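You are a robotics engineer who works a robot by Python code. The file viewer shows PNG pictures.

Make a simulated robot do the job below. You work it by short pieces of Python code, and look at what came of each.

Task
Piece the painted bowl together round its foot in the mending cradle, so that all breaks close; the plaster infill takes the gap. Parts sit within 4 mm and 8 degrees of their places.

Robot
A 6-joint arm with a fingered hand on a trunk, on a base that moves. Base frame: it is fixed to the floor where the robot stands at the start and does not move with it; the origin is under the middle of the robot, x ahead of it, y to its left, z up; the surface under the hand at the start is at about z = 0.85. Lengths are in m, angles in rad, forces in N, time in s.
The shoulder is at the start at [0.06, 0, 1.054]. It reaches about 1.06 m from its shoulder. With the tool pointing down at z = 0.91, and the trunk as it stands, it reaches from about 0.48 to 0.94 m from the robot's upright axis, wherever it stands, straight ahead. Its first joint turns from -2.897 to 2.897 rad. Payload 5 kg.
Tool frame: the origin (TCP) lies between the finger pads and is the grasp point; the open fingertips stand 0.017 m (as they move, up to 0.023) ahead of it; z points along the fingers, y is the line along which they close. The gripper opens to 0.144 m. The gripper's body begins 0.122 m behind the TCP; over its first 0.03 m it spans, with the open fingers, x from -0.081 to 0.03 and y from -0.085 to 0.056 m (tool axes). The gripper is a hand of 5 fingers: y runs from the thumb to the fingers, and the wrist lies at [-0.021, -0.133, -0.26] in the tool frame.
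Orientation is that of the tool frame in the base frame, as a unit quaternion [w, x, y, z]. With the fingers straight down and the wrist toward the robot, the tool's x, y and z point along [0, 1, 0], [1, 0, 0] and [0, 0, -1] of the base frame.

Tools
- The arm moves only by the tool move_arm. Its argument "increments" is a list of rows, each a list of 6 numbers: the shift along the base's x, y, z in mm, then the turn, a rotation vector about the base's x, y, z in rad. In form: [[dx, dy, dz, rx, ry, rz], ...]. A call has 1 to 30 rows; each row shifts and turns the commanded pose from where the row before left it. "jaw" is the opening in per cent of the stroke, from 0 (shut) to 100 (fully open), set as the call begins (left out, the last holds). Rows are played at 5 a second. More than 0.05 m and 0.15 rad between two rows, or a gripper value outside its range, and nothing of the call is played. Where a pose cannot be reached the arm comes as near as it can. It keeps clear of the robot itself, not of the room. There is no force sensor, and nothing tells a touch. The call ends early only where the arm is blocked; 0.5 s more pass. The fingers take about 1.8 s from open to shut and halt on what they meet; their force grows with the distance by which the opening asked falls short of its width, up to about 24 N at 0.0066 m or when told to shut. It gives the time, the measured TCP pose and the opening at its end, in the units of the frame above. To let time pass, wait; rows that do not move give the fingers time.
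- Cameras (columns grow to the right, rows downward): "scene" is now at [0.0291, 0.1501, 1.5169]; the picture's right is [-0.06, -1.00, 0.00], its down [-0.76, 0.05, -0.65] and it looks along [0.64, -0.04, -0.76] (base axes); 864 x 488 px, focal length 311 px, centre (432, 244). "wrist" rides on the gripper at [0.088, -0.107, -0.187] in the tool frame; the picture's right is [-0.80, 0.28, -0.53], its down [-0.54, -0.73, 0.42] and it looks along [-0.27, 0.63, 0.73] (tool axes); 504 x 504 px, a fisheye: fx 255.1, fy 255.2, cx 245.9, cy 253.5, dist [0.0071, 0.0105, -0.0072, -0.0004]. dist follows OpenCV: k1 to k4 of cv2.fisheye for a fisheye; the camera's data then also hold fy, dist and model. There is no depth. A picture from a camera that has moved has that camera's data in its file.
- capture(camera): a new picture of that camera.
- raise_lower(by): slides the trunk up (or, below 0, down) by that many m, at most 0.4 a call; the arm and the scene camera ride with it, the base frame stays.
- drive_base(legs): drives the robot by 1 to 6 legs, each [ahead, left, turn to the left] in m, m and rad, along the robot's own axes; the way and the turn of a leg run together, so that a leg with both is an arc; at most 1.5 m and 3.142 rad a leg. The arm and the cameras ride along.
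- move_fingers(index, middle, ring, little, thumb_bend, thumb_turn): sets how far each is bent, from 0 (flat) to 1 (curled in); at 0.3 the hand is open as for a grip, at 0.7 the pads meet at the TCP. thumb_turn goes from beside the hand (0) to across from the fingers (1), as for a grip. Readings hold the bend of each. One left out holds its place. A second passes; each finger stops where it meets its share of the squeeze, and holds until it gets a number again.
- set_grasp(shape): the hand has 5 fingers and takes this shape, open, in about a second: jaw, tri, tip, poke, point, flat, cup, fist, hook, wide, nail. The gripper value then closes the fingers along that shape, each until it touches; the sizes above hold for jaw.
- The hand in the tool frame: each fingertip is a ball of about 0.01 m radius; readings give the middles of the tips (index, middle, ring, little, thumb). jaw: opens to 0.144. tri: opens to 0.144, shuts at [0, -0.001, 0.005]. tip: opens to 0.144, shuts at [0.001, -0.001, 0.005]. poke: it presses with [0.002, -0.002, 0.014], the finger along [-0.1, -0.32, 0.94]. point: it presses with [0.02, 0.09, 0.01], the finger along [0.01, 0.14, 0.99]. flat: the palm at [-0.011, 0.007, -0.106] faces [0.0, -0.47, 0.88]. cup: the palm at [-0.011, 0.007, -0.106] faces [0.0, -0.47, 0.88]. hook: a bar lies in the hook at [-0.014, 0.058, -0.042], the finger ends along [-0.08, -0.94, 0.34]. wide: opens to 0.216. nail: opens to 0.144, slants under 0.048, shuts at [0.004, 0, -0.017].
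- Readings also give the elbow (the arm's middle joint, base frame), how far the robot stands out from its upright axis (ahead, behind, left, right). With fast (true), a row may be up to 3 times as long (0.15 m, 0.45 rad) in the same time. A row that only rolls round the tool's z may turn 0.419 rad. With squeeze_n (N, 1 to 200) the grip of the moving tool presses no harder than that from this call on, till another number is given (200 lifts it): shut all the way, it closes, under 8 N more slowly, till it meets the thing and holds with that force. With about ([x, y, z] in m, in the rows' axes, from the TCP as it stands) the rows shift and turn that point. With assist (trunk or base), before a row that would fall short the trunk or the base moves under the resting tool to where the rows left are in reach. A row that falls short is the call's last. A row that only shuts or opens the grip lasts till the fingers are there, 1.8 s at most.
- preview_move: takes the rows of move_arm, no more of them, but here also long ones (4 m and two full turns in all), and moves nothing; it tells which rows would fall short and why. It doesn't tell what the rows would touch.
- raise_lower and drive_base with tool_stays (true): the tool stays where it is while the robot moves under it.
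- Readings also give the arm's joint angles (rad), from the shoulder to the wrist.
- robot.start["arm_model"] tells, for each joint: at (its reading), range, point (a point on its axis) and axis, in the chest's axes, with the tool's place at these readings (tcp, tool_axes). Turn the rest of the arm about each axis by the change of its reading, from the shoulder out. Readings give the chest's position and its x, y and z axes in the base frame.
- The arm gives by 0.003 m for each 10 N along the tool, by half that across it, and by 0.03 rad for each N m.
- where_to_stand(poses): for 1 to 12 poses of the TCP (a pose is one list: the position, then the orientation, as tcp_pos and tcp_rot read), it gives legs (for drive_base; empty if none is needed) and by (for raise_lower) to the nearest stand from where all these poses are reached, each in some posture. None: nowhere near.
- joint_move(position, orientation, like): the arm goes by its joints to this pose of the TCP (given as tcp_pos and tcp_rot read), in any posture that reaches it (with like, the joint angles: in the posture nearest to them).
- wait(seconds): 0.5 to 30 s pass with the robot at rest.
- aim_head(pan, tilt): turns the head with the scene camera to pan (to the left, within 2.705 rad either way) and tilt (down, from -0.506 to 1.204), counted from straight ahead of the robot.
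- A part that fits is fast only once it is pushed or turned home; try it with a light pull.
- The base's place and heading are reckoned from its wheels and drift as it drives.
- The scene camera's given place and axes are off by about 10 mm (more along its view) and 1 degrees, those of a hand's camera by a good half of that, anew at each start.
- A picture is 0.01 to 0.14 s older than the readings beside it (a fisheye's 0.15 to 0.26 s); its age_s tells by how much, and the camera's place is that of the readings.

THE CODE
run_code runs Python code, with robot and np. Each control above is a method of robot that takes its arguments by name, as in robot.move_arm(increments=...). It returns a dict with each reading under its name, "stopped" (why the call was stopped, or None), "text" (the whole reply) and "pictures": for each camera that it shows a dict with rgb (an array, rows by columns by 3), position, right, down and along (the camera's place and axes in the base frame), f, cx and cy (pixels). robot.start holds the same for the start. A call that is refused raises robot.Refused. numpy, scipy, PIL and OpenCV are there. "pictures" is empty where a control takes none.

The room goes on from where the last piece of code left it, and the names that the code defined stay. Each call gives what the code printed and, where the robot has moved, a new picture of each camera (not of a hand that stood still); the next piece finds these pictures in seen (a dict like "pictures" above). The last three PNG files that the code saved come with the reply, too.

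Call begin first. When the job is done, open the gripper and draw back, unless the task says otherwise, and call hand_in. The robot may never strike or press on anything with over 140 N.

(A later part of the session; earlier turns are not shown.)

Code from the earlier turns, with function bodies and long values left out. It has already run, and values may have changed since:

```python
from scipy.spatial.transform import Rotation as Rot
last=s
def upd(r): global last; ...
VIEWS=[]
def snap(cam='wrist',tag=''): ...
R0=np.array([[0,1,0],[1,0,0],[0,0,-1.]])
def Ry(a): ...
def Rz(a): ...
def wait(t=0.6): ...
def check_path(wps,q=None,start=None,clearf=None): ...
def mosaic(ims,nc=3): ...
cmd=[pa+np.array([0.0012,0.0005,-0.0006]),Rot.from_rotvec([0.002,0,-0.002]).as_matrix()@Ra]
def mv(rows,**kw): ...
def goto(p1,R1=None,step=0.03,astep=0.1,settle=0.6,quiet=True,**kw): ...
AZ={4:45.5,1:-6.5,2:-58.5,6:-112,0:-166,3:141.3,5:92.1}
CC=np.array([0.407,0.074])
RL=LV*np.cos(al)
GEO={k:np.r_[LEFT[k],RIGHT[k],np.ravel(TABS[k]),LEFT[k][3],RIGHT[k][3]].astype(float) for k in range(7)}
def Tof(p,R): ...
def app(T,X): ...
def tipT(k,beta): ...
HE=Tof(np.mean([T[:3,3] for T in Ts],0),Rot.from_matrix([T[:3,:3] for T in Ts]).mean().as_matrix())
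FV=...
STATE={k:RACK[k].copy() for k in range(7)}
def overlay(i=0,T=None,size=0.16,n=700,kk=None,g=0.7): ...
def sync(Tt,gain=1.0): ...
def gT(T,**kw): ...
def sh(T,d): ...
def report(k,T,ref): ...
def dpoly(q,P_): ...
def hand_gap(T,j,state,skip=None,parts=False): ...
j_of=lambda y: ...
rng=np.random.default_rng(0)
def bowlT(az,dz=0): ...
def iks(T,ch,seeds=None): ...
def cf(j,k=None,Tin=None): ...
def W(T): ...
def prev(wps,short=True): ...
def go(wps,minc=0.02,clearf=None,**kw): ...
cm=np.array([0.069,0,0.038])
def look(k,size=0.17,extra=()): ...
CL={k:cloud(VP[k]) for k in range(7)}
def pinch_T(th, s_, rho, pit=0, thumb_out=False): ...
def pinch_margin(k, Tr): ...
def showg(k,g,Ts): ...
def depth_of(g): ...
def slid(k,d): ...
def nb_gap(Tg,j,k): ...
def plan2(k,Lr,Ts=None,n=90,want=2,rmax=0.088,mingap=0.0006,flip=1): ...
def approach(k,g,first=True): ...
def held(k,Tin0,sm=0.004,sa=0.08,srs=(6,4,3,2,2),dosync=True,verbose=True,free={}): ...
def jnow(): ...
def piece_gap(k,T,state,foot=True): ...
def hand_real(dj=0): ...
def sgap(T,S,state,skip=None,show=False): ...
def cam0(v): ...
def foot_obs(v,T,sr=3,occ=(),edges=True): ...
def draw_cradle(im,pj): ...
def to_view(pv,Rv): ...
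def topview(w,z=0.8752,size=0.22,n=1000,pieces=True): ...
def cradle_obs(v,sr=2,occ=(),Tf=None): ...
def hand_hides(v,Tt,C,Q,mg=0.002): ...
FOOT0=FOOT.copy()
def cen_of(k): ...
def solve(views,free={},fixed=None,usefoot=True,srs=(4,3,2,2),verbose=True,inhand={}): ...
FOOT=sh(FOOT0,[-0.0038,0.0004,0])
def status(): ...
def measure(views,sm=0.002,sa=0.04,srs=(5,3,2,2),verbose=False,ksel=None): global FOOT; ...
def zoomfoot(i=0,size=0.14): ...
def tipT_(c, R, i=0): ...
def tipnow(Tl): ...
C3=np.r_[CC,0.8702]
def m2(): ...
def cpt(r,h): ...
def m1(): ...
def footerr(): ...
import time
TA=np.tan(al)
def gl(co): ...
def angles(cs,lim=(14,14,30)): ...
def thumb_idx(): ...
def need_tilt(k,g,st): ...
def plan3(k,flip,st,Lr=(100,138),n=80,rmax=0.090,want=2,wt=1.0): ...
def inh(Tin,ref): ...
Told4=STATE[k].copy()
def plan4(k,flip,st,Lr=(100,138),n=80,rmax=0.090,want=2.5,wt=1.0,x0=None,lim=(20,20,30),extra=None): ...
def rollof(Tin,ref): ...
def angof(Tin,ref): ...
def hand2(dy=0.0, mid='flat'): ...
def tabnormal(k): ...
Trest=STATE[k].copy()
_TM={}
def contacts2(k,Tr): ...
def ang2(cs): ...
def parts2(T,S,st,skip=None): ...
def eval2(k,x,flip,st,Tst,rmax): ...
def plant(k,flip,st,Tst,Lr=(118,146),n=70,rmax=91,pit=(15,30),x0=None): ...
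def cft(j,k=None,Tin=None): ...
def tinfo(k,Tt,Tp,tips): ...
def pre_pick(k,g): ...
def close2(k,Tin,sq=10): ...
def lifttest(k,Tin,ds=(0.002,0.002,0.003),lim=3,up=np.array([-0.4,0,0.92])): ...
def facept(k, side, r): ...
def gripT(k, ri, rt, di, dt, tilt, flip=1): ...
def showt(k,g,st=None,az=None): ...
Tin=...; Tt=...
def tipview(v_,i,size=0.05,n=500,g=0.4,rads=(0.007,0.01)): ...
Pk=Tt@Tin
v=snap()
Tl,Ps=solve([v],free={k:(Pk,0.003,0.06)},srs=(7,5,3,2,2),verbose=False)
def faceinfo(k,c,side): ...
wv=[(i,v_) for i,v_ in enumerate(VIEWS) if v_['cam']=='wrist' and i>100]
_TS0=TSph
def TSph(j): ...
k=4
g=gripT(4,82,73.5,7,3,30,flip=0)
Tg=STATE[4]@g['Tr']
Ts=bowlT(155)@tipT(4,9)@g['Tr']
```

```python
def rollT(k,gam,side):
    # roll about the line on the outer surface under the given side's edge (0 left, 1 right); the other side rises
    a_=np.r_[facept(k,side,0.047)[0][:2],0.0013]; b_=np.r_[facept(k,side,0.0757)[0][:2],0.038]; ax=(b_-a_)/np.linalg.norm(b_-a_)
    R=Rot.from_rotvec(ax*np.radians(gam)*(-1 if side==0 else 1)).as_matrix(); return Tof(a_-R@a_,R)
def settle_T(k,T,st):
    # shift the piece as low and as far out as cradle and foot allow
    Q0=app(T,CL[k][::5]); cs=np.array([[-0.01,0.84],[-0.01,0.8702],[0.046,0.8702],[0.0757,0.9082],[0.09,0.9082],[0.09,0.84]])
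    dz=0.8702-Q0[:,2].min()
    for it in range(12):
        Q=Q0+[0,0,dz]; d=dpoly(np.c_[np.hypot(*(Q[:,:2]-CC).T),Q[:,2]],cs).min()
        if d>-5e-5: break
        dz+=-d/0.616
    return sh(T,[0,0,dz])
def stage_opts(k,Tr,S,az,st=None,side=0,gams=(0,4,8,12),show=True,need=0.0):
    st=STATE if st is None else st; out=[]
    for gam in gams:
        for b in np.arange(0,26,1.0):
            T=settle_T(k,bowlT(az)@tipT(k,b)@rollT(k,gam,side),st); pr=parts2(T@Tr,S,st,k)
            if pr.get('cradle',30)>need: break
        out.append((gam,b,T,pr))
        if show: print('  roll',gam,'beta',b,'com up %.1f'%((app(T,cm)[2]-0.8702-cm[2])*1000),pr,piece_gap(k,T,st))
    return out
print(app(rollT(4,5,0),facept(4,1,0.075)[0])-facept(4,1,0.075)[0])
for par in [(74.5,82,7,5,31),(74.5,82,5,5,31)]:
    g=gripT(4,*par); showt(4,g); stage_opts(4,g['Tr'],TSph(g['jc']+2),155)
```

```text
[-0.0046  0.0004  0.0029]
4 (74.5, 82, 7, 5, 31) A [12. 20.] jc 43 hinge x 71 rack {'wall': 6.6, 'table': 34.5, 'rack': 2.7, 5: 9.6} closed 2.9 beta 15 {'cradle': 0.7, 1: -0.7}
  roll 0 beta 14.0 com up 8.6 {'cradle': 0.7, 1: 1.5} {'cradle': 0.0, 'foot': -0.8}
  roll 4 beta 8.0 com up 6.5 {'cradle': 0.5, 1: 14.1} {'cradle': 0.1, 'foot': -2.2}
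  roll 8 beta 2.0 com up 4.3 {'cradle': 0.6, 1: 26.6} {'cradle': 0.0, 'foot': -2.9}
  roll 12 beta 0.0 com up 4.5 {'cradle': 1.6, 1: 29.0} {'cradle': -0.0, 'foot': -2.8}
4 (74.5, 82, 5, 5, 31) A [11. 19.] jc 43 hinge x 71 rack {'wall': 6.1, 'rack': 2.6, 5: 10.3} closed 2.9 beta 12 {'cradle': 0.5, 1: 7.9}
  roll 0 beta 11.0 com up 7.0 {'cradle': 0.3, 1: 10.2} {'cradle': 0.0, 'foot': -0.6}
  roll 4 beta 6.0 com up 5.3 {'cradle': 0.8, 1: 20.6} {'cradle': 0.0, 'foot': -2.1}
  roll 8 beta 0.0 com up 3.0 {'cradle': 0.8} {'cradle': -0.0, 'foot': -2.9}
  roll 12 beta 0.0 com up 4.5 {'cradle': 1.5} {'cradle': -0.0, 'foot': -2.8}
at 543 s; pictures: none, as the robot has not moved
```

```python
k=4; g=gripT(4,74,82,8.5,5,34); showt(4,g)
goto(cmd[0]-cmd[1][:,2]*0.012,step=0.005); mv([[0]*6]*2,jaw=float(g['jo']),squeeze_n=200); wait(0.6)
Tg=approach(k,g)
def fi(k,Tt,Tp,flip=1):
    A_=np.linalg.inv(Tp)@Tt; t_=np.array(last['fingertips']); print('   idx',faceinfo(k,app(A_,t_[0]),1 if flip else 0),'th',faceinfo(k,app(A_,t_[4]),0 if flip else 1))
v=snap(); Tl,Ps=solve([v],free={k:(STATE[k],0.001,0.01)},verbose=False); fi(k,Tl[0],Ps[k]); Tin=np.linalg.inv(Tl[0])@Ps[k]; Tinp=Tin.copy(); print(parts2(Tl[0],TSph(g['jo']),STATE,k))
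mv([[0]*6],jaw=0,squeeze_n=4); wait(1.2); Tt,Tin=held(k,Tin,dosync=False,verbose=False); inh(Tin,Tinp); fi(k,Tt,Tt@Tin)
mv([[0]*6]*2,squeeze_n=7); wait(1.0); Tt,Tin=held(k,Tin,dosync=False,verbose=False); inh(Tin,Tinp); fi(k,Tt,Tt@Tin)
wait(1.5); Tt,Tin=held(k,Tin,dosync=False,verbose=False); inh(Tin,Tinp); fi(k,Tt,Tt@Tin)
if angof(Tin,Tinp)<3.5: Tt,Tin=lifttest(k,Tin,ds=(0.001,0.0015,0.002,0.002),lim=2.5); fi(k,Tt,Tt@Tin)
look(k,0.15)
```

```text
4 (74, 82, 8.5, 5, 34) A [14. 21.] jc 44 hinge x 70 rack {'wall': 17.7, 'table': 32.3, 'rack': 2.7, 5: 9.0} closed 2.8 beta 17 {'cradle': 0.1, 1: -11.7}
sync [-1. -0.  1.] [-3. -6. -4.]
sync [-0.1 -1.  -2.3] [4. 5. 4.]
sync [ 1.9  0.9 -0.1] [-5. -1. -5.]
off (tool axes) [ 0.   0.4 -0.7]
sync [-0.3 -0.5  0.6] [ 4. -1.  4.]
off (tool axes) [-0.  -0.  -0.4]
sync [-0.2  0.   0.4] [ 3. -0.  4.]
   idx ['d 14.0 r 74.4 under top 9.0', 'd 11.9 r 84.2 under top 21.5'] th ['d 13.9 r 84.1 under top 6.2']
{'wall': 18.3, 'table': 32.8, 'rack': 3.4, 5: 9.1}
  in-hand change: centre [ 0.2  0.4 -0.7] deg [-0.3  0.2 -0.4] [[-0.0012, 0.041, 0.0059], [-0.0117, -0.005, -0.0782], [-0.0002, -0.0419, 0.0045]]
   idx ['d 9.3 r 72.8 under top 6.9', 'd 9.9 r 80.4 under top 16.7'] th ['d 7.5 r 80.8 under top 2.9']
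  in-hand change: centre [ 0.3  0.3 -0.6] deg [-0.3  0.1 -0.4] [[-0.0012, 0.041, 0.0059], [-0.012, -0.0038, -0.0832], [-0.0001, -0.0417, 0.0034]]
   idx ['d 9.2 r 72.7 under top 6.9', 'd 9.9 r 80.3 under top 16.6'] th ['d 7.5 r 80.1 under top 1.1']
  in-hand change: centre [ 0.3  0.4 -0.4] deg [-0.2  0.1 -0.4] [[-0.0012, 0.041, 0.0059], [-0.012, -0.0038, -0.0832], [-0.0001, -0.0417, 0.0034]]
   idx ['d 9.4 r 72.7 under top 7.1', 'd 10.0 r 80.4 under top 16.9'] th ['d 7.4 r 80.1 under top 1.5']
  in-hand change: centre [ 0.4  0.  -0.1] deg [-0.1 -0.8 -0.3] [[0.0001, 0.0406, 0.0068], [-0.012, -0.0038, -0.0832], [-0.0001, -0.0417, 0.0034]]
  minz 0.8630 0.0596
  in-hand change: centre [ 0.4 -0.  -0.1] deg [-0.1 -0.8 -0.4] [[0.0001, 0.0406, 0.0068], [-0.012, -0.0038, -0.0832], [-0.0001, -0.0417, 0.0034]]
  minz 0.8648 0.0596
  in-hand change: centre [ 0.4 -0.  -0.2] deg [-0.  -0.7 -0.3] [[0.0001, 0.0406, 0.0068], [-0.012, -0.0038, -0.0832], [-0.0001, -0.0417, 0.0034]]
  minz 0.8659 0.0596
  in-hand change: centre [ 0.4  0.  -0.1] deg [-0.  -0.7 -0.3] [[0.0001, 0.0406, 0.0068], [-0.012, -0.0038, -0.0832], [-0.0001, -0.0417, 0.0034]]
  minz 0.8682 0.0596
   idx dist 8.8 at r 73.8 az -21.9 n(tool) [ 0.03 -0.98  0.19] h -7.1
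   th dist 7.4 at r 79.6 az 28.1 n(tool) [0.32 0.94 0.04] h -2.1
   idx ['d 8.8 r 74.0 under top 8.6', 'd 8.7 r 80.8 under top 17.3'] th ['d 4.6 r 83.3 under top 5.4', 'd 7.4 r 79.6 under top 0.7']
at 564 s; pictures: scene, wrist, m1.png
```

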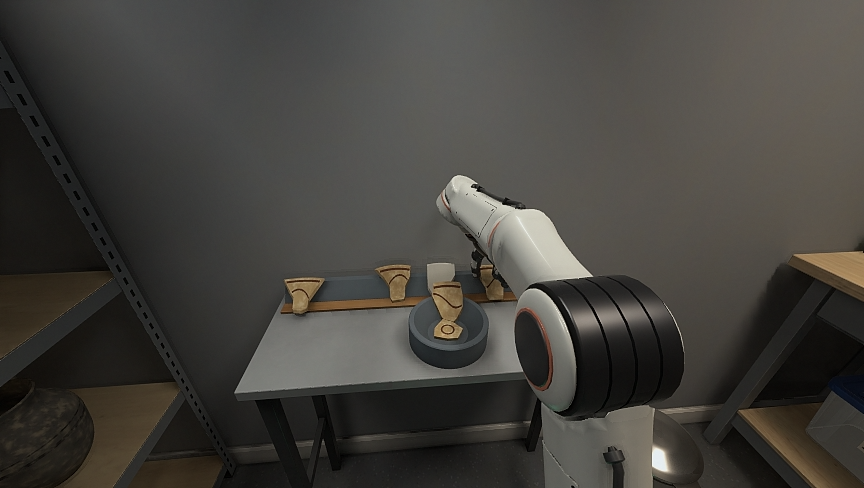

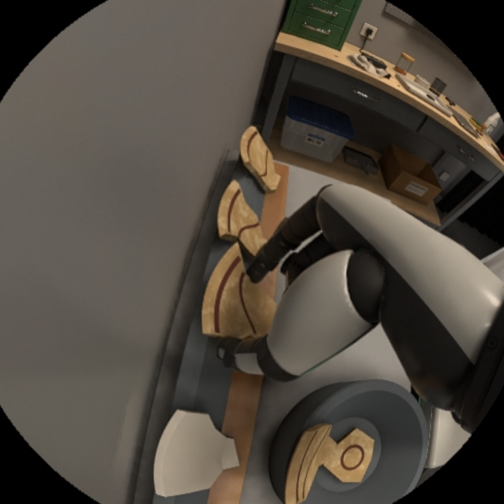

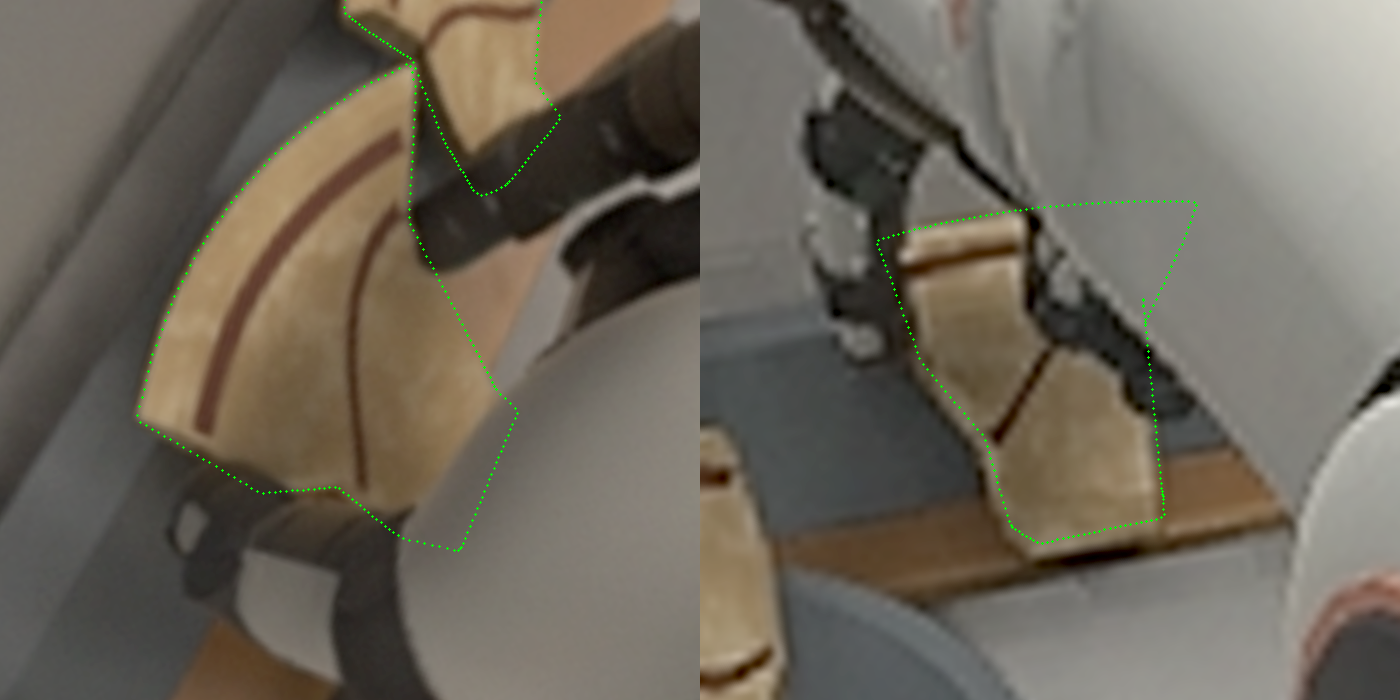

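```python
Tin0=Tin.copy(); goto(cmd[0]+[-0.004,0.006,0.005],step=0.003); wait(1.0); Tt,Tin=held(k,Tin,verbose=False); inh(Tin,Tin0); print(piece_gap(k,Tt@Tin,STATE))
def tipS(dy=0.0):
    f_=np.array(last['fingertips']); S=TSph(j_of(f_[0,1]+dy)).copy(); S[0,:3]=f_[0]+[0,dy,0]; S[1,:3]=f_[4]-[0,dy,0]; return S
CSQ=np.array([[-0.01,0.84],[-0.01,0.8702],[0.046,0.8702],[0.0757,0.9082],[0.09,0.9082],[0.09,0.84]])
def foot_gap(Q):
    Ql=app(np.linalg.inv(FOOT),Q); dp=dpoly(Ql[:,:2],FV); dz=Ql[:,2]; return np.where((dp>0)&(dz>0),np.hypot(dp,dz),np.maximum(dp,dz)).min()
def stage_plan(k,Tin,S,az0,st=None,side=0,azr=6,n=500,need=0.3,oth=6,daz=0.05):
    st=STATE if st is None else st; iT=np.linalg.inv(Tin); low=CL[k][CL[k][:,2]<0.008][::2]
    def build(x):
        T=bowlT(x[0])@Tof([x[3]/1000,x[4]/1000,0],np.eye(3))@tipT(k,x[1])@rollT(k,x[2],side); return settle_T(k,T,st)
    def cost(x):
        T=build(x); pr=parts2(T@iT,S,st,k); fg=foot_gap(app(T,low))*1000; c_=app(T,cm); azc=np.degrees(np.arctan2(c_[1]-CC[1],c_[0]-CC[0])); rest=foot_gap(app(bowlT(azc),low))*1000
        return (c_[2]-0.8702-cm[2])*1000+0.6*(app(T,low)[:,2].min()-0.8702)*1000+5*max(0,need-pr.get('cradle',30))+1.0*max(0,oth-min([v_ for m,v_ in pr.items() if m!='cradle']+[30]))+5*max(0,0.6-fg)+3*max(0,-rest)+daz*abs((azc-az0+180)%360-180),T,pr,fg,rest,azc
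    x=np.array([az0,8,6,1,0.]); best=cost(x)
    for it in range(n):
        y=x+rng.normal(size=5)*[1.5,2,2,0.8,1.0]*(1 if it<n*0.6 else 0.35)*(rng.random(5)<0.6); y[0]=np.clip(y[0],az0-azr,az0+azr); y[1]=max(y[1],0); c_=cost(y)
        if c_[0]<best[0]: x,best=y,c_
    c_,T,pr,fg,rest,azc=best; print('x',x.round(1),'cost %.1f'%c_,'com up %.1f'%((app(T,cm)[2]-0.8702-cm[2])*1000),'tab z %.1f'%((app(T,low)[:,2].min()-0.8702)*1000),pr,'foot %.1f rest %.1f az %.1f'%(fg,rest,azc)); return T
t0=time.time(); Tst=stage_plan(k,Tin,tipS(0.002),155); print(time.time()-t0)
```

```text
sync [-0.1  0.3  0.2] [ 1. -2.  1.]
  in-hand change: centre [-0.  -0.3 -0.4] deg [-0.2 -0.   0.2] [[0.0006, 0.0406, 0.0059], [-0.012, -0.0038, -0.0832], [0.0001, -0.0406, 0.0044]]
{'cradle': 67.2, 'foot': 131.1, 5: 16.4}
x [160.7   8.1   7.2   2.9  -2.6] cost 7.6 com up 7.5 tab z -0.0 {'cradle': 0.3, 1: 7.1} foot 0.6 rest 0.2 az 157.7
8.1141996383667
at 566 s; pictures: scene, wrist
```

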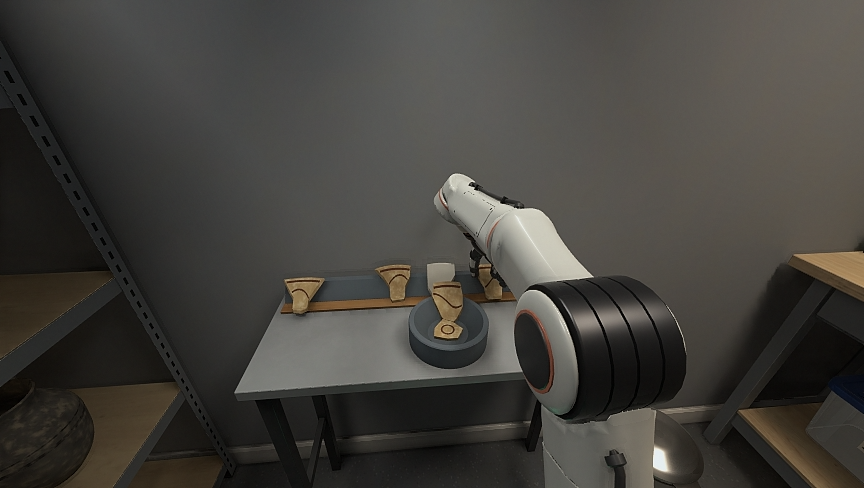

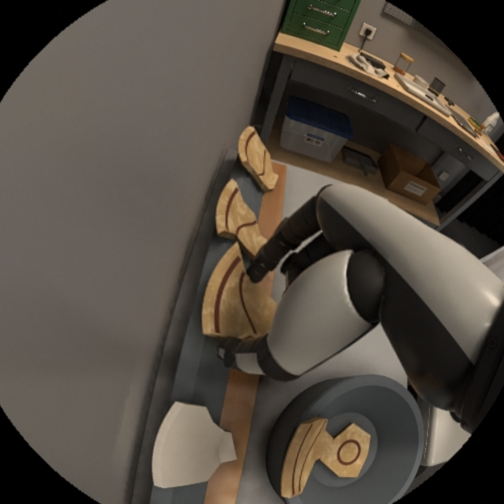

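```python
def pieceT_at(c,R): return Tof(np.array(c)-R@cm,R)
def carry_wps(k,Tin,Tst,dz=0.085,az_a=0):
    iT=np.linalg.inv(Tin); Tn=Tof(*cmd)@Tin; c0_=app(Tn,cm); c1_=app(Tst,cm); azs=np.degrees(np.arctan2(c1_[1]-CC[1],c1_[0]-CC[0]))
    if azs<-150: azs+=360
    Rl=Rz(-azs)@Tst[:3,:3]; zt=0.908+dz
    Ts_=[sh(Tn,[-0.02,0,0.03]),pieceT_at([c0_[0]-0.06,c0_[1],zt+0.02],np.eye(3))]
    n=max(2,int(abs(azs)/40)+1)
    for t in np.linspace(0,1,n+1):
        a_=azs*t; Ts_.append(pieceT_at([CC[0]+0.035*np.cos(np.radians(a_)),CC[1]+0.035*np.sin(np.radians(a_)),zt+0.02*(1-t)],Rz(a_)@Rl))
    Ts_.append(sh(Tst,[0,0,0.04])); return [W(T_@iT) for T_ in Ts_]
wps=carry_wps(k,Tin,Tst); c_=check_path(wps,start=cmd,clearf=cft(44,k,Tin)); print(c_); print(prev(wps+[W(Tst@np.linalg.inv(Tin))]))
go(wps[:2],minc=0.008,clearf=cft(44,k,Tin),step=0.012,astep=0.05); Tt,Tin=held(k,Tin,verbose=False,dosync=False); inh(Tin,Tin0)
assert angof(Tin,Tin0)<2
go(wps[2:],minc=0.012,clearf=cft(44,k,Tin),step=0.015,astep=0.06); Tt,Tin=held(k,Tin,verbose=True); inh(Tin,Tin0); look(k,0.2)
```

```text
{'clear': 0.0251, 'ikerr': 0.0, 'jump': 0.34, 'm5': 0.69, 'q': array([ 0.167 ,  0.3688,  0.    ,  1.3871, -0.0935,  2.3074, -1.7849])}
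every row is in reach
  in-hand change: centre [-0.1 -0.2 -0.5] deg [-0.   0.7  0.3] [[0.0006, 0.0406, 0.0059], [-0.012, -0.0038, -0.0832], [0.0001, -0.0406, 0.0044]]
obs [(0, 2, 18, 0.1), (0, 4, 146, 0.5), (0, -1, 38, 0.3)]
cam corr [[-0.6, 1.8, -0.4, 0.4, 1.1, 0.8]]
piece 4 shift mm [-0.5 -0.5  0.9] turn deg [ 1.  -3.1  1.7] sd [0.2 0.3 0.4 0.3 0.2 0.1]
sync [2.3 2.8 1.9] [ 3. -2. -5.]
idx dist 8.8 at r 74.0 az -21.9 z 39.0 n(tool) [ 0.05 -0.98  0.2 ] h over inner -4.9
mid dist 93.5 at r 79.0 az 19.3 z 50.8 n(tool) [ 0.21 -0.21  0.96] h over inner 93.6
th dist 7.6 at r 78.4 az 28.3 z 49.8 n(tool) [0.29 0.95 0.13] h over inner -1.3
  in-hand change: centre [-0.1  0.4 -1.4] deg [ 1.9  3.7 -0.1] [[0.0005, 0.04, 0.0059], [-0.012, -0.0038, -0.0832], [-0.0008, -0.0414, 0.0034]]
at 587 s; pictures: scene, wrist, m1.png
```

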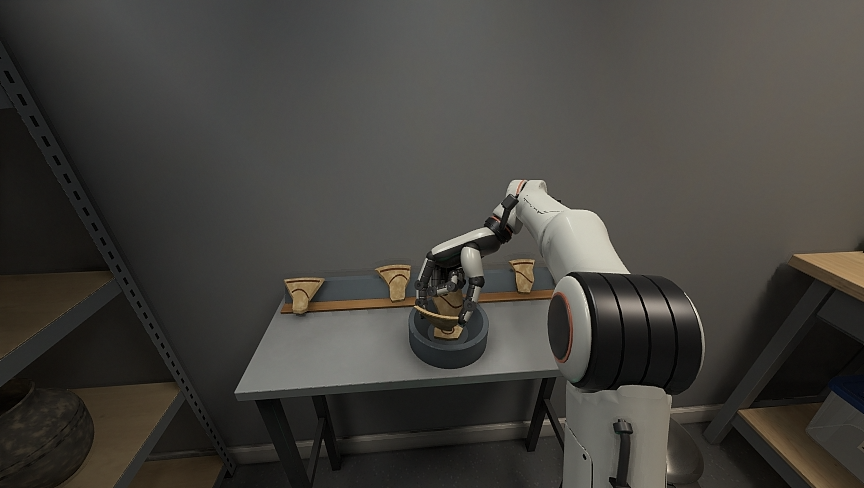

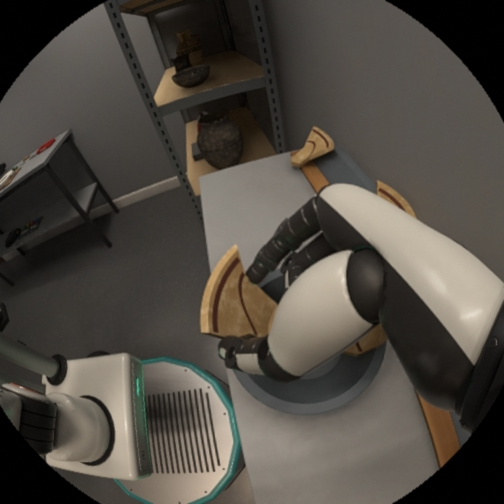

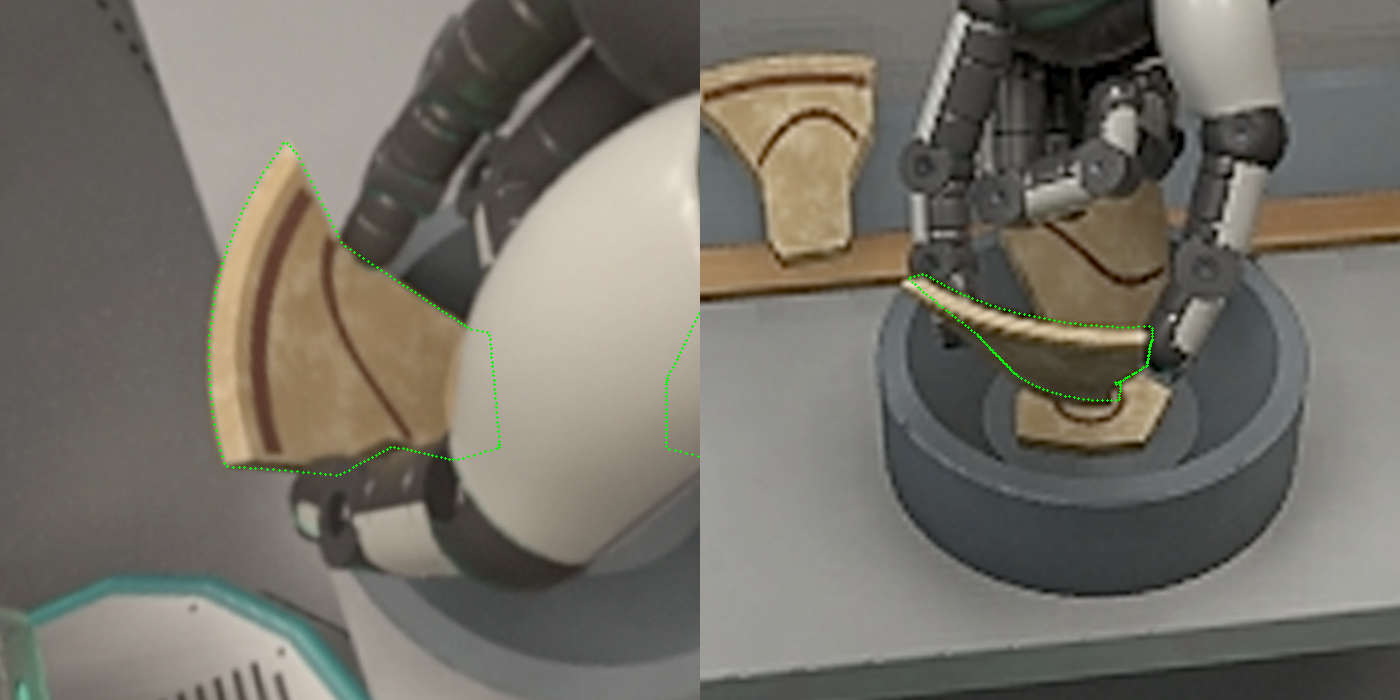

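```python
def held2(k,Tin,dosync=True,gain=1.0,free={},verbose=False,sm=0.003,sa=0.05):
    v=snap(); vs=snap('scene'); Tl,Ps=solve([v],inhand={k:(Tin,sm,sa)},srs=(5,3,2),verbose=False)
    Tl,Ps=solve([v,vs],free={k:(Tl[0]@Ps[k],0.003,0.03),**free},srs=(3,2,2),verbose=verbose)
    if dosync: sync(Tl[0],gain)
    held2.Ps=Ps; return Tl[0],np.linalg.inv(Tl[0])@Ps[k]
def look2(k,size=0.17,c=None):
    c=app(solve.Tw[0][k],cm) if c is None else c; mosaic([overlay(0,c,size),overlay(1,c,size*1.2)],2).save('m1.png')
def perr(k,Tp,Tg):
    low=np.array([*(GEO[k][8:10]+GEO[k][10:12])/2000,0]); print('   piece err: centre',((app(Tp,cm)-app(Tg,cm))*1000).round(1),'tab',((app(Tp,low)-app(Tg,low))*1000).round(1),'deg',np.degrees(Rot.from_matrix(Tp[:3,:3]@Tg[:3,:3].T).as_rotvec()).round(1),piece_gap(k,Tp,STATE))
Tt,Tin=held2(k,Tin,verbose=True); Tst=stage_plan(k,Tin,tipS(0.002),156,n=400)
outw=np.array([np.cos(np.radians(157)),np.sin(np.radians(157)),0])
for dz in (0.015,0.007):
    gT(sh(Tst,[0,0,dz]+outw*0.0015)@np.linalg.inv(Tin),step=0.008,astep=0.04); Tt,Tin=held2(k,Tin); perr(k,Tt@Tin,Tst); print(parts2(Tt,tipS(),STATE,k))
look2(k)
```

```text
obs [(0, 2, 18, 0.1), (0, 4, 140, 0.4), (0, -1, 38, 0.2), (1, 0, 84, 0.4), (1, 1, 26, 0.2), (1, 2, 97, 0.4), (1, 7, 50, 0.2), (1, 4, 28, 0.2), (1, -1, 126, 0.2)]
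cam corr [[-0.6, 1.9, -0.5, 0.1, 0.6, 0.7], [-0.2, -0.4, 0.5, -0.2, 0.5, 1.3]]
piece 4 shift mm [-0.1  0.3 -0.5] turn deg [-0.1 -0.1 -0. ] sd [0.2 0.3 0.4 0.3 0.2 0.2]
sync [-0.1  0.1 -0.1] [-0. -1. -0.]
x [159.8   4.9   6.4   2.6  -2.1] cost 5.5 com up 5.5 tab z -0.0 {'cradle': 0.3, 1: 8.7} foot 0.7 rest 0.2 az 157.6
sync [-0.7  0.7 -1.6] [-3. -1. -1.]
   piece err: centre [-2.1  1.4 13.3] tab [-2.   1.3 13.4] deg [-0.  -0.2 -0.1] {'cradle': 6.7, 'foot': 9.6}
{'cradle': 12.9, 1: 20.1}
sync [-0.   1.   0.7] [ 1. -1.  7.]
   piece err: centre [-1.9  1.7  8. ] tab [-2.2  1.1  7.9] deg [-0.3  0.3 -0.6] {'cradle': 3.2, 'foot': 5.2}
{'cradle': 7.4, 1: 14.9}
at 590 s; pictures: scene, wrist, m1.png
```

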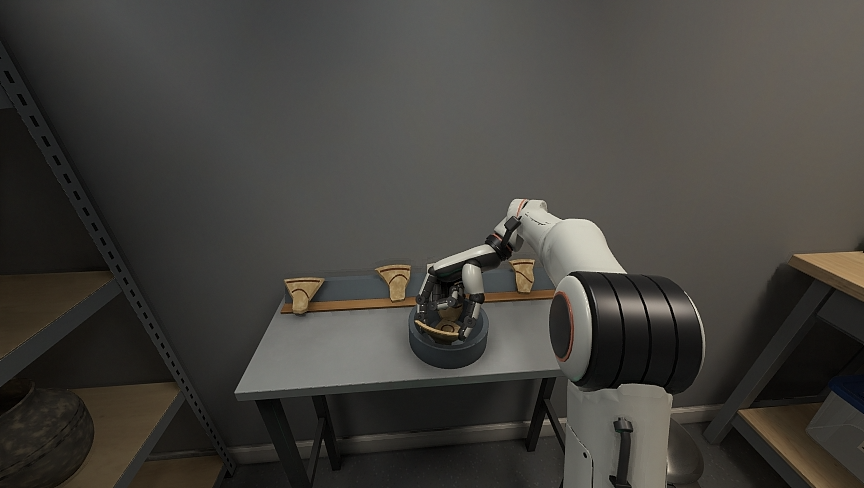

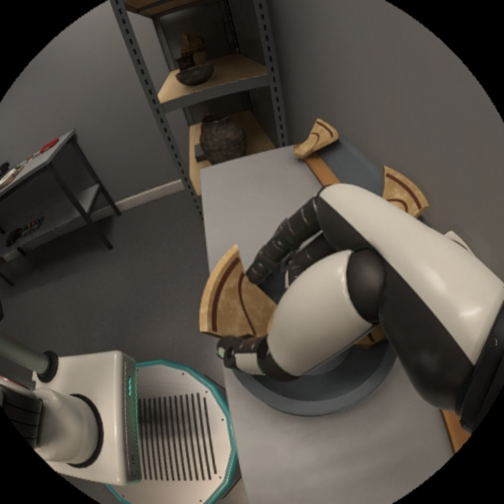

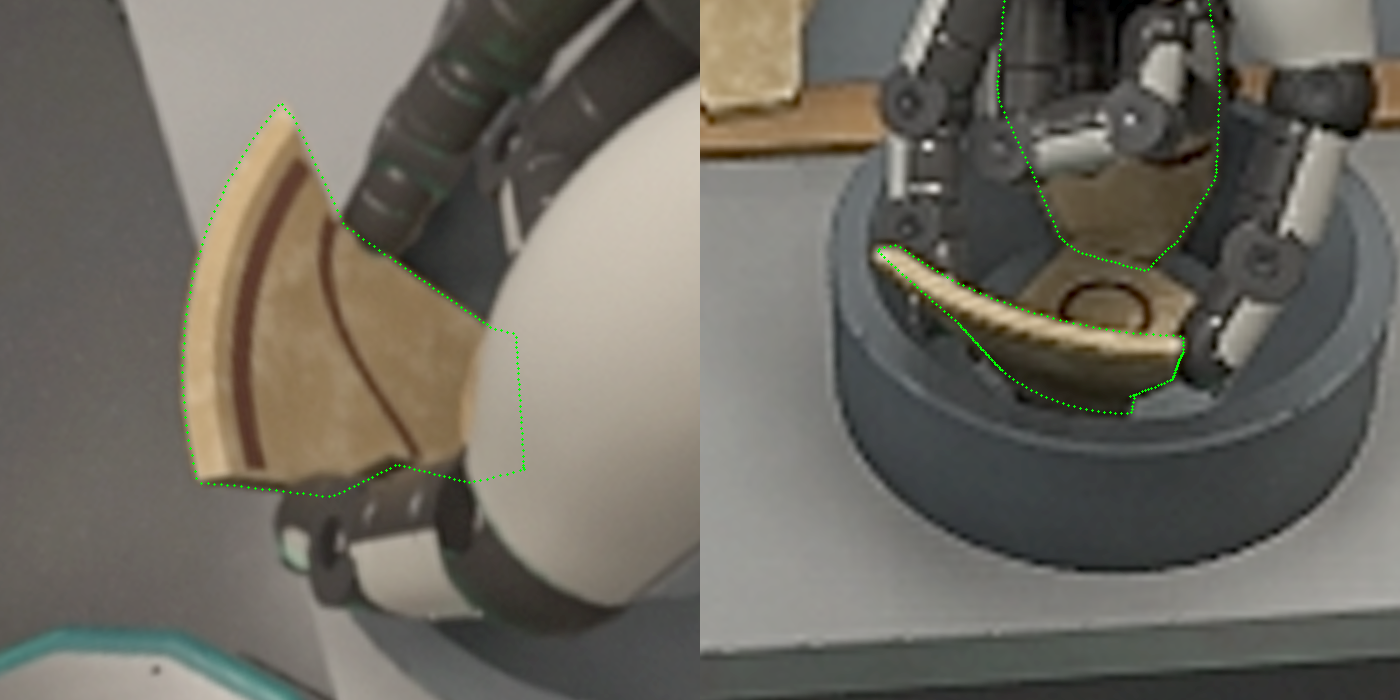

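```python
Tin1=Tin.copy()
for dz,o_ in ((0.003,0.001),(0.0005,0.0003)):
    gT(sh(Tst,[0,0,dz]+outw*o_)@np.linalg.inv(Tin),step=0.002,astep=0.03); Tt,Tin=held2(k,Tin,gain=0.7); perr(k,Tt@Tin,Tst); print(parts2(Tt,tipS(),STATE,k)); inh(Tin,Tin1)
look2(k)
```

```text
sync [-1.1 -0.1  0.4] [ 2.  4. -1.]
   piece err: centre [-1.6  0.1  3.1] tab [-1.2  1.1  3.2] deg [ 0.6 -0.3  0.9] {'cradle': 1.1, 'foot': 2.5}
{'cradle': 3.4, 1: 11.6}
  in-hand change: centre [-0.5  0.  -0.3] deg [-0.5  0.2  1. ] [[0.0005, 0.04, 0.0059], [-0.012, -0.0038, -0.0832], [-0.0017, -0.0413, 0.004]]
sync [-0.2 -0.2 -0.5] [ 2. -0. -2.]
   piece err: centre [-0.7  0.   0.3] tab [-0.7 -0.9  0.6] deg [-0.7 -0.3 -0.8] {'cradle': -0.2, 'foot': 0.8}
{'cradle': 0.7, 1: 8.6}
  in-hand change: centre [-0.3  0.1  0. ] deg [0.  0.8 0.4] [[0.0005, 0.04, 0.0059], [-0.012, -0.0038, -0.0832], [0.0004, -0.041, 0.0043]]
at 592 s; pictures: scene, wrist, m1.png
```

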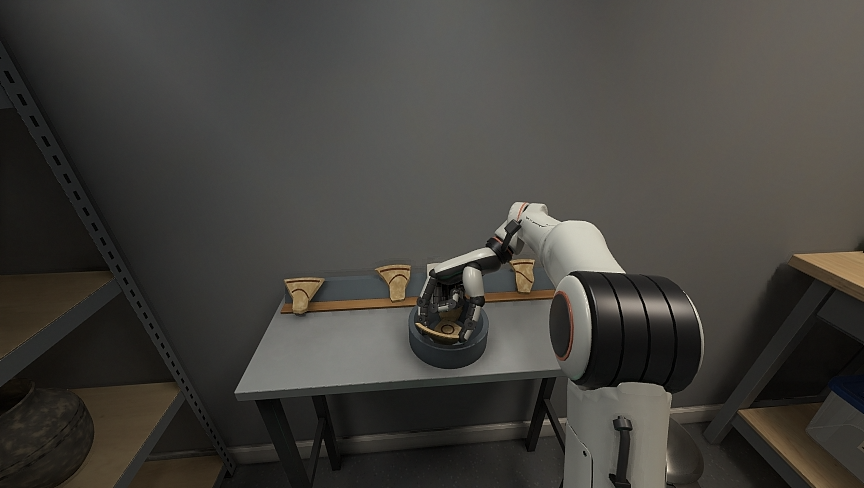

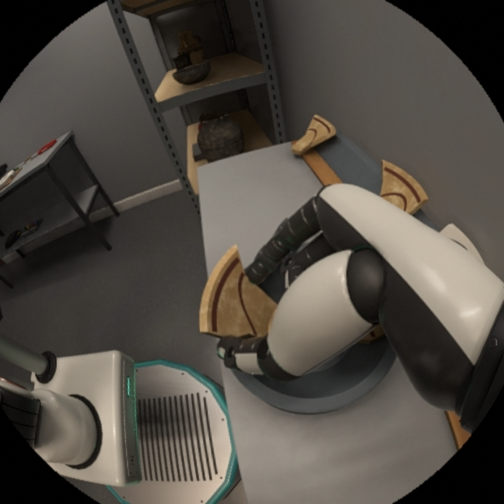

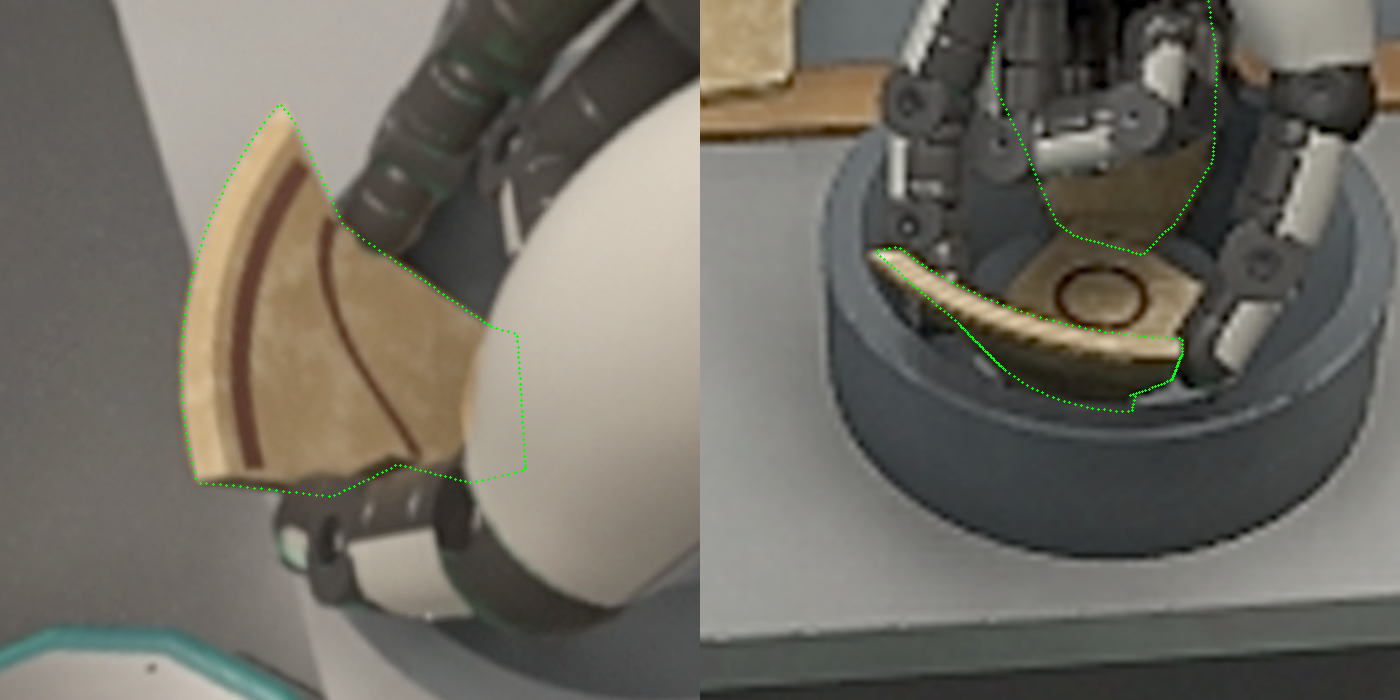

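```python
Pk=Tt@Tin
mv([[0]*6]*3,jaw=49); wait(0.6); print(np.array(last['fingertips']).round(4)[[0,4]])
v=snap(); vs=snap('scene'); Tl,Ps=solve([v,vs],free={k:(bowlT(157.6),0.004,0.08),7:(FOOT,0.002,0.03)},srs=(8,6,4,3,2),verbose=True); report(k,Ps[k],bowlT(157.6)); print((Ps[7][:2,3]-FOOT0[:2,3])*1000); tinfo(k,Tl[0],Ps[k],v['tips']); look2(k)
```

```text
[[ 0.0001  0.0451  0.0062]
 [ 0.0003 -0.0468  0.0034]]
obs [(0, 2, 70, 0.4), (0, 4, 162, 0.4), (0, -1, 18, 0.1), (1, 0, 83, 0.4), (1, 2, 97, 0.4), (1, 3, 18, 0.3), (1, 4, 43, 0.8), (1, 7, 55, 0.2), (1, -1, 57, 0.2)]
cam corr [[-0.4, 2.0, -0.3, -0.4, 0.2, 2.0], [-0.3, -0.4, 0.4, 0.1, 0.3, 1.2]]
piece 4 shift mm [ 0.2 -1.7 -0.4] turn deg [-0.4 -0.5 -1.1] sd [0.3 0.3 0.4 0.3 0.2 0.2]
piece 7 shift mm [ 0.7 -0.1  0. ] turn deg [-0.   0.   0.2] sd [0.4 0.3 0.1 0.1 0.1 1.2]
k 4 heel shift [-1.3  2.  -0.1] turn deg [ 0.2  0.6 -1.1] rim [0.3147 0.1112 0.9386] minz 0.8701
[0.4988 1.0578]
   idx dist 16.1 at r 82.2 az -23.6 n(tool) [ 0.54 -0.62  0.57] h 0.1
   th dist 13.2 at r 80.9 az 27.9 n(tool) [0.27 0.84 0.47] h 1.2
at 595 s; pictures: scene, wrist, m1.png
```

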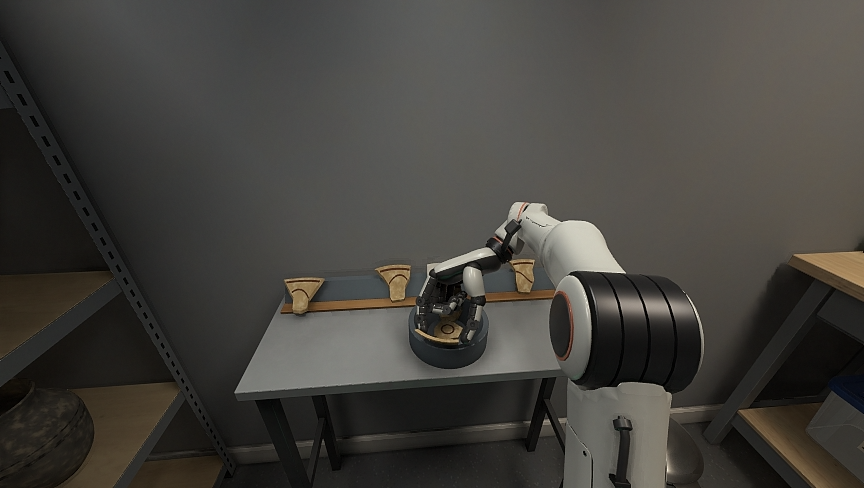

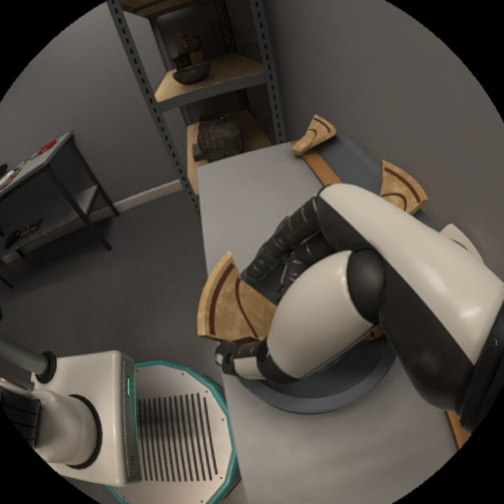

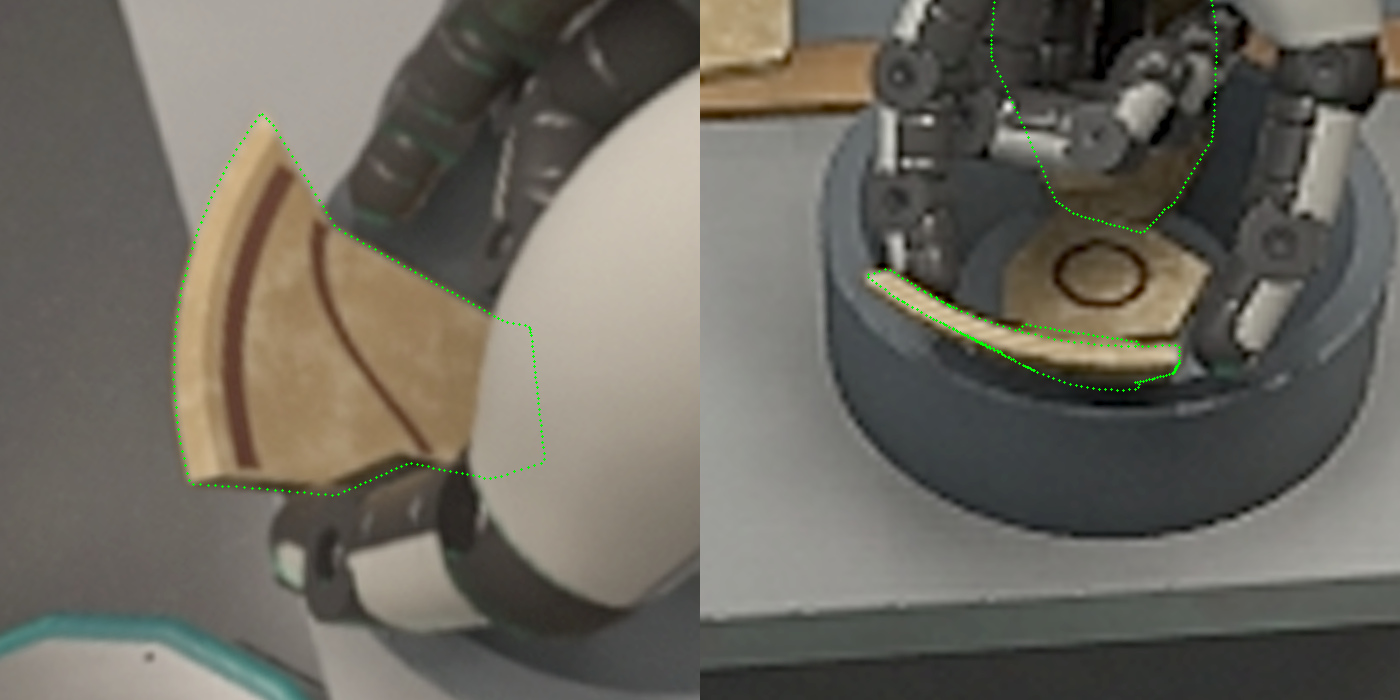

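```python
STATE[k]=Ps[k]; FOOT=Ps[7]
b_=-cmd[1][:,2]
goto(cmd[0]+b_*0.006+[0,0,0.004],step=0.003,settle=0); goto(cmd[0]+b_*0.008+[0,0,0.02],step=0.008,settle=0); goto(cmd[0]+[0,0,0.09],step=0.02)
upd(robot.set_grasp(shape='tri')); mv([[0]*6]*2,jaw=14,squeeze_n=200); wait(1.2); print(np.array(last['fingertips']).round(4)[[0,1,4]])
def best_th(k):
    ths_=np.arange(-10,10.5,1.0); m_=[pinch_margin(k,pinch_T(t_,13,0)) for t_ in ths_]; return ths_[int(np.argmax(np.array(m_)-0.2*np.abs(ths_)))]
Trp=pinch_T(0,14,0); print('margin',pinch_margin(k,Trp),hand_gap(STATE[k]@Trp,14,STATE,k,True),hand_gap(bowlT(AZ[k])@Trp,14,STATE,k,True))
Tg=STATE[k]@Trp; back=-Tg[:3,2]
wps=[W(sh(Tg,back*0.05+[0.02,0,0.06])),W(sh(Tg,back*0.04))]
rest=[W(Tg),W(sh(Tg,[0,0,0.015]))]+[W(bowlT(a_,0.015)@Trp) for a_ in (130,100,70,50)]+[W(bowlT(AZ[k])@Trp)]
print(check_path(wps,start=cmd,clearf=cf(14))); print(prev(wps+rest))
for w_ in rest: print(iks(Tof(*w_),None) and np.round(iks(Tof(*w_),None),2).tolist())
```

```text
[[ 0.0119  0.0181  0.0063]
 [-0.0125  0.0199  0.005 ]
 [-0.0002 -0.0214  0.004 ]]
margin 9.634209386699844 {'cradle': 6.4} {'cradle': 7.7, 1: 25.4}
{'clear': 0.0215, 'ikerr': 0.01593, 'jump': 0.13, 'm5': 1.83, 'q': array([-0.4397, -0.2072,  0.    ,  1.8177, -0.6017,  1.8337, -2.869 ])}
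would fall short: row 1 (row 1: joint 5 at its end (1 is at the shoulder); short by 0.043 m and 1.588 rad; another posture of the arm reaches the last pose; with assist the robot looks for a place from which the rows are in reach)
[[-0.39, -0.16, 0.0, 1.85, -0.55, 1.73, -2.87], [-0.39, -0.16, 0.0, 1.85, -2.64, -1.73, 1.33]]
[[-0.39, -0.16, 0.0, 1.81, -0.57, 1.77, -2.89], [-0.39, -0.16, 0.0, 1.81, -2.61, -1.77, 1.35]]
[[-0.45, 0.03, 0.0, 1.62, -0.58, 1.81, -2.39], [-0.45, 0.03, 0.0, 1.62, -2.59, -1.81, 1.89]]
[[-0.43, 0.25, 0.0, 1.34, -0.62, 1.88, -1.92], [-0.43, 0.25, 0.0, 1.34, -2.56, -1.88, 2.42]]
[[-0.35, 0.46, 0.0, 1.05, -0.68, 2.01, -1.54], [-0.35, 0.46, 0.0, 1.05, -2.49, -2.01, 2.93]]
[[-0.28, 0.58, 0.0, 0.87, -0.73, 2.11, -1.32]]
[[-0.26, 0.59, 0.0, 0.9, -0.7, 2.06, -1.23]]
at 604 s; pictures: scene, wrist
```

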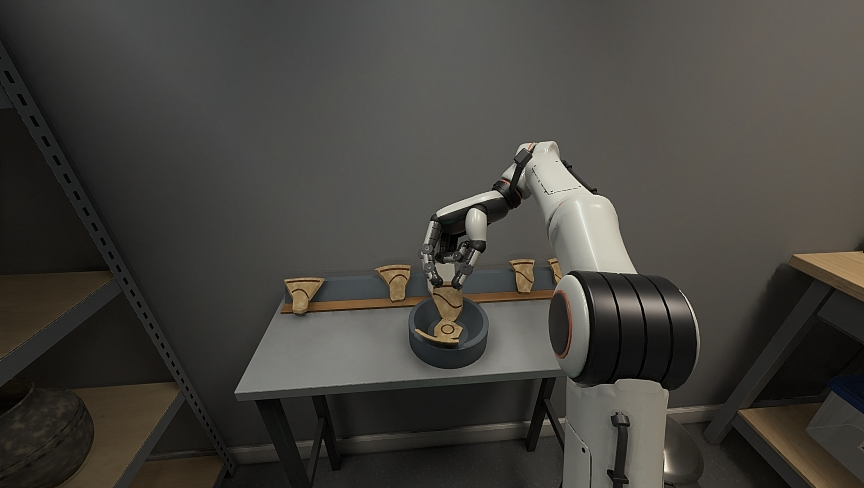

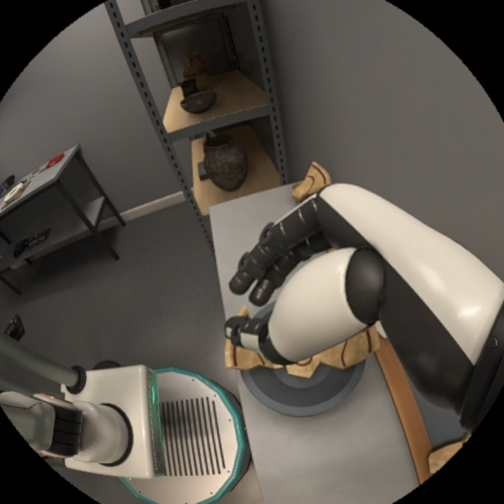

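```python
def hoverP(az,dz=0.10,r_=0.04):
    return (np.array([CC[0]+r_*np.cos(np.radians(az)),CC[1]+r_*np.sin(np.radians(az)),0.93+dz]),Rz(az)@Ry(38)@R0)
wps=[(cmd[0]+[0.02,0,0],Rz(75)@R0),hoverP(100,0.09),hoverP(130,0.07,0.07),W(sh(Tg,back*0.04))]
print(check_path(wps,start=cmd,clearf=cf(14))); print(prev(wps+rest))
go(wps,minc=0.01,clearf=cf(14))
v=snap(); vs=snap('scene'); Tl,Ps=solve([v,vs],free={k:(STATE[k],0.002,0.03),7:(FOOT,0.002,0.03),1:(STATE[1],0.002,0.03)}); report(k,Ps[k],STATE[k]); FOOT=Ps.pop(7); STATE.update(Ps); status(); sync(Tl[0]); look2(k,0.24,C3+[0,0,0.03])
```

```text
{'clear': 0.0124, 'ikerr': 0.0, 'jump': 0.11, 'm5': 1.83, 'q': array([-0.4397, -0.2072,  0.    ,  1.8177, -0.6017,  1.8337, -2.869 ])}
every row is in reach
obs [(0, 3, 62, 0.4), (0, 4, 73, 0.3), (0, 7, 64, 0.2), (0, 1, 141, 0.4), (0, -1, 114, 0.2), (1, 0, 81, 0.5), (1, 3, 16, 0.8), (1, 4, 18, 0.6), (1, 7, 41, 0.3), (1, 1, 61, 0.3), (1, -1, 68, 0.3)]
cam corr [[-0.9, 0.1, -0.4, 0.5, 2.5, 0.3], [-0.8, -0.5, 0.8, -0.3, 0.2, 1.8]]
piece 4 shift mm [0.4 0.1 0.8] turn deg [-0.2  0.2  0.3] sd [0.6 0.3 1.3 0.4 0.2 0.3]
piece 7 shift mm [ 0.3 -0.3 -0. ] turn deg [0.  0.  0.7] sd [0.2 0.1 0.1 0.1 0.1 0.7]
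piece 1 shift mm [ 0.5 -0.4 -0.3] turn deg [-0.2 -0.2 -0.6] sd [0.4 0.1 0.4 0.6 0.7 0.6]
k 4 heel shift [-0.3 -0.2  0.8] turn deg [ 0.2 -0.1  0.3] rim [0.3152 0.1112 0.9394] minz 0.8708
foot off mm [0.8 0.7] deg 0.6
 k 1 centre [-0.5 -0.8 -0.1] heel [-1.1 -1.7  0.3] rim [ 0.1 -0.1 -0.6] deg [-1.2  1.   0.3] max vertex 2.3
sync [-0.9 -1.  -0.9] [-3.  0. -2.]
at 612 s; pictures: scene, wrist, m1.png
```

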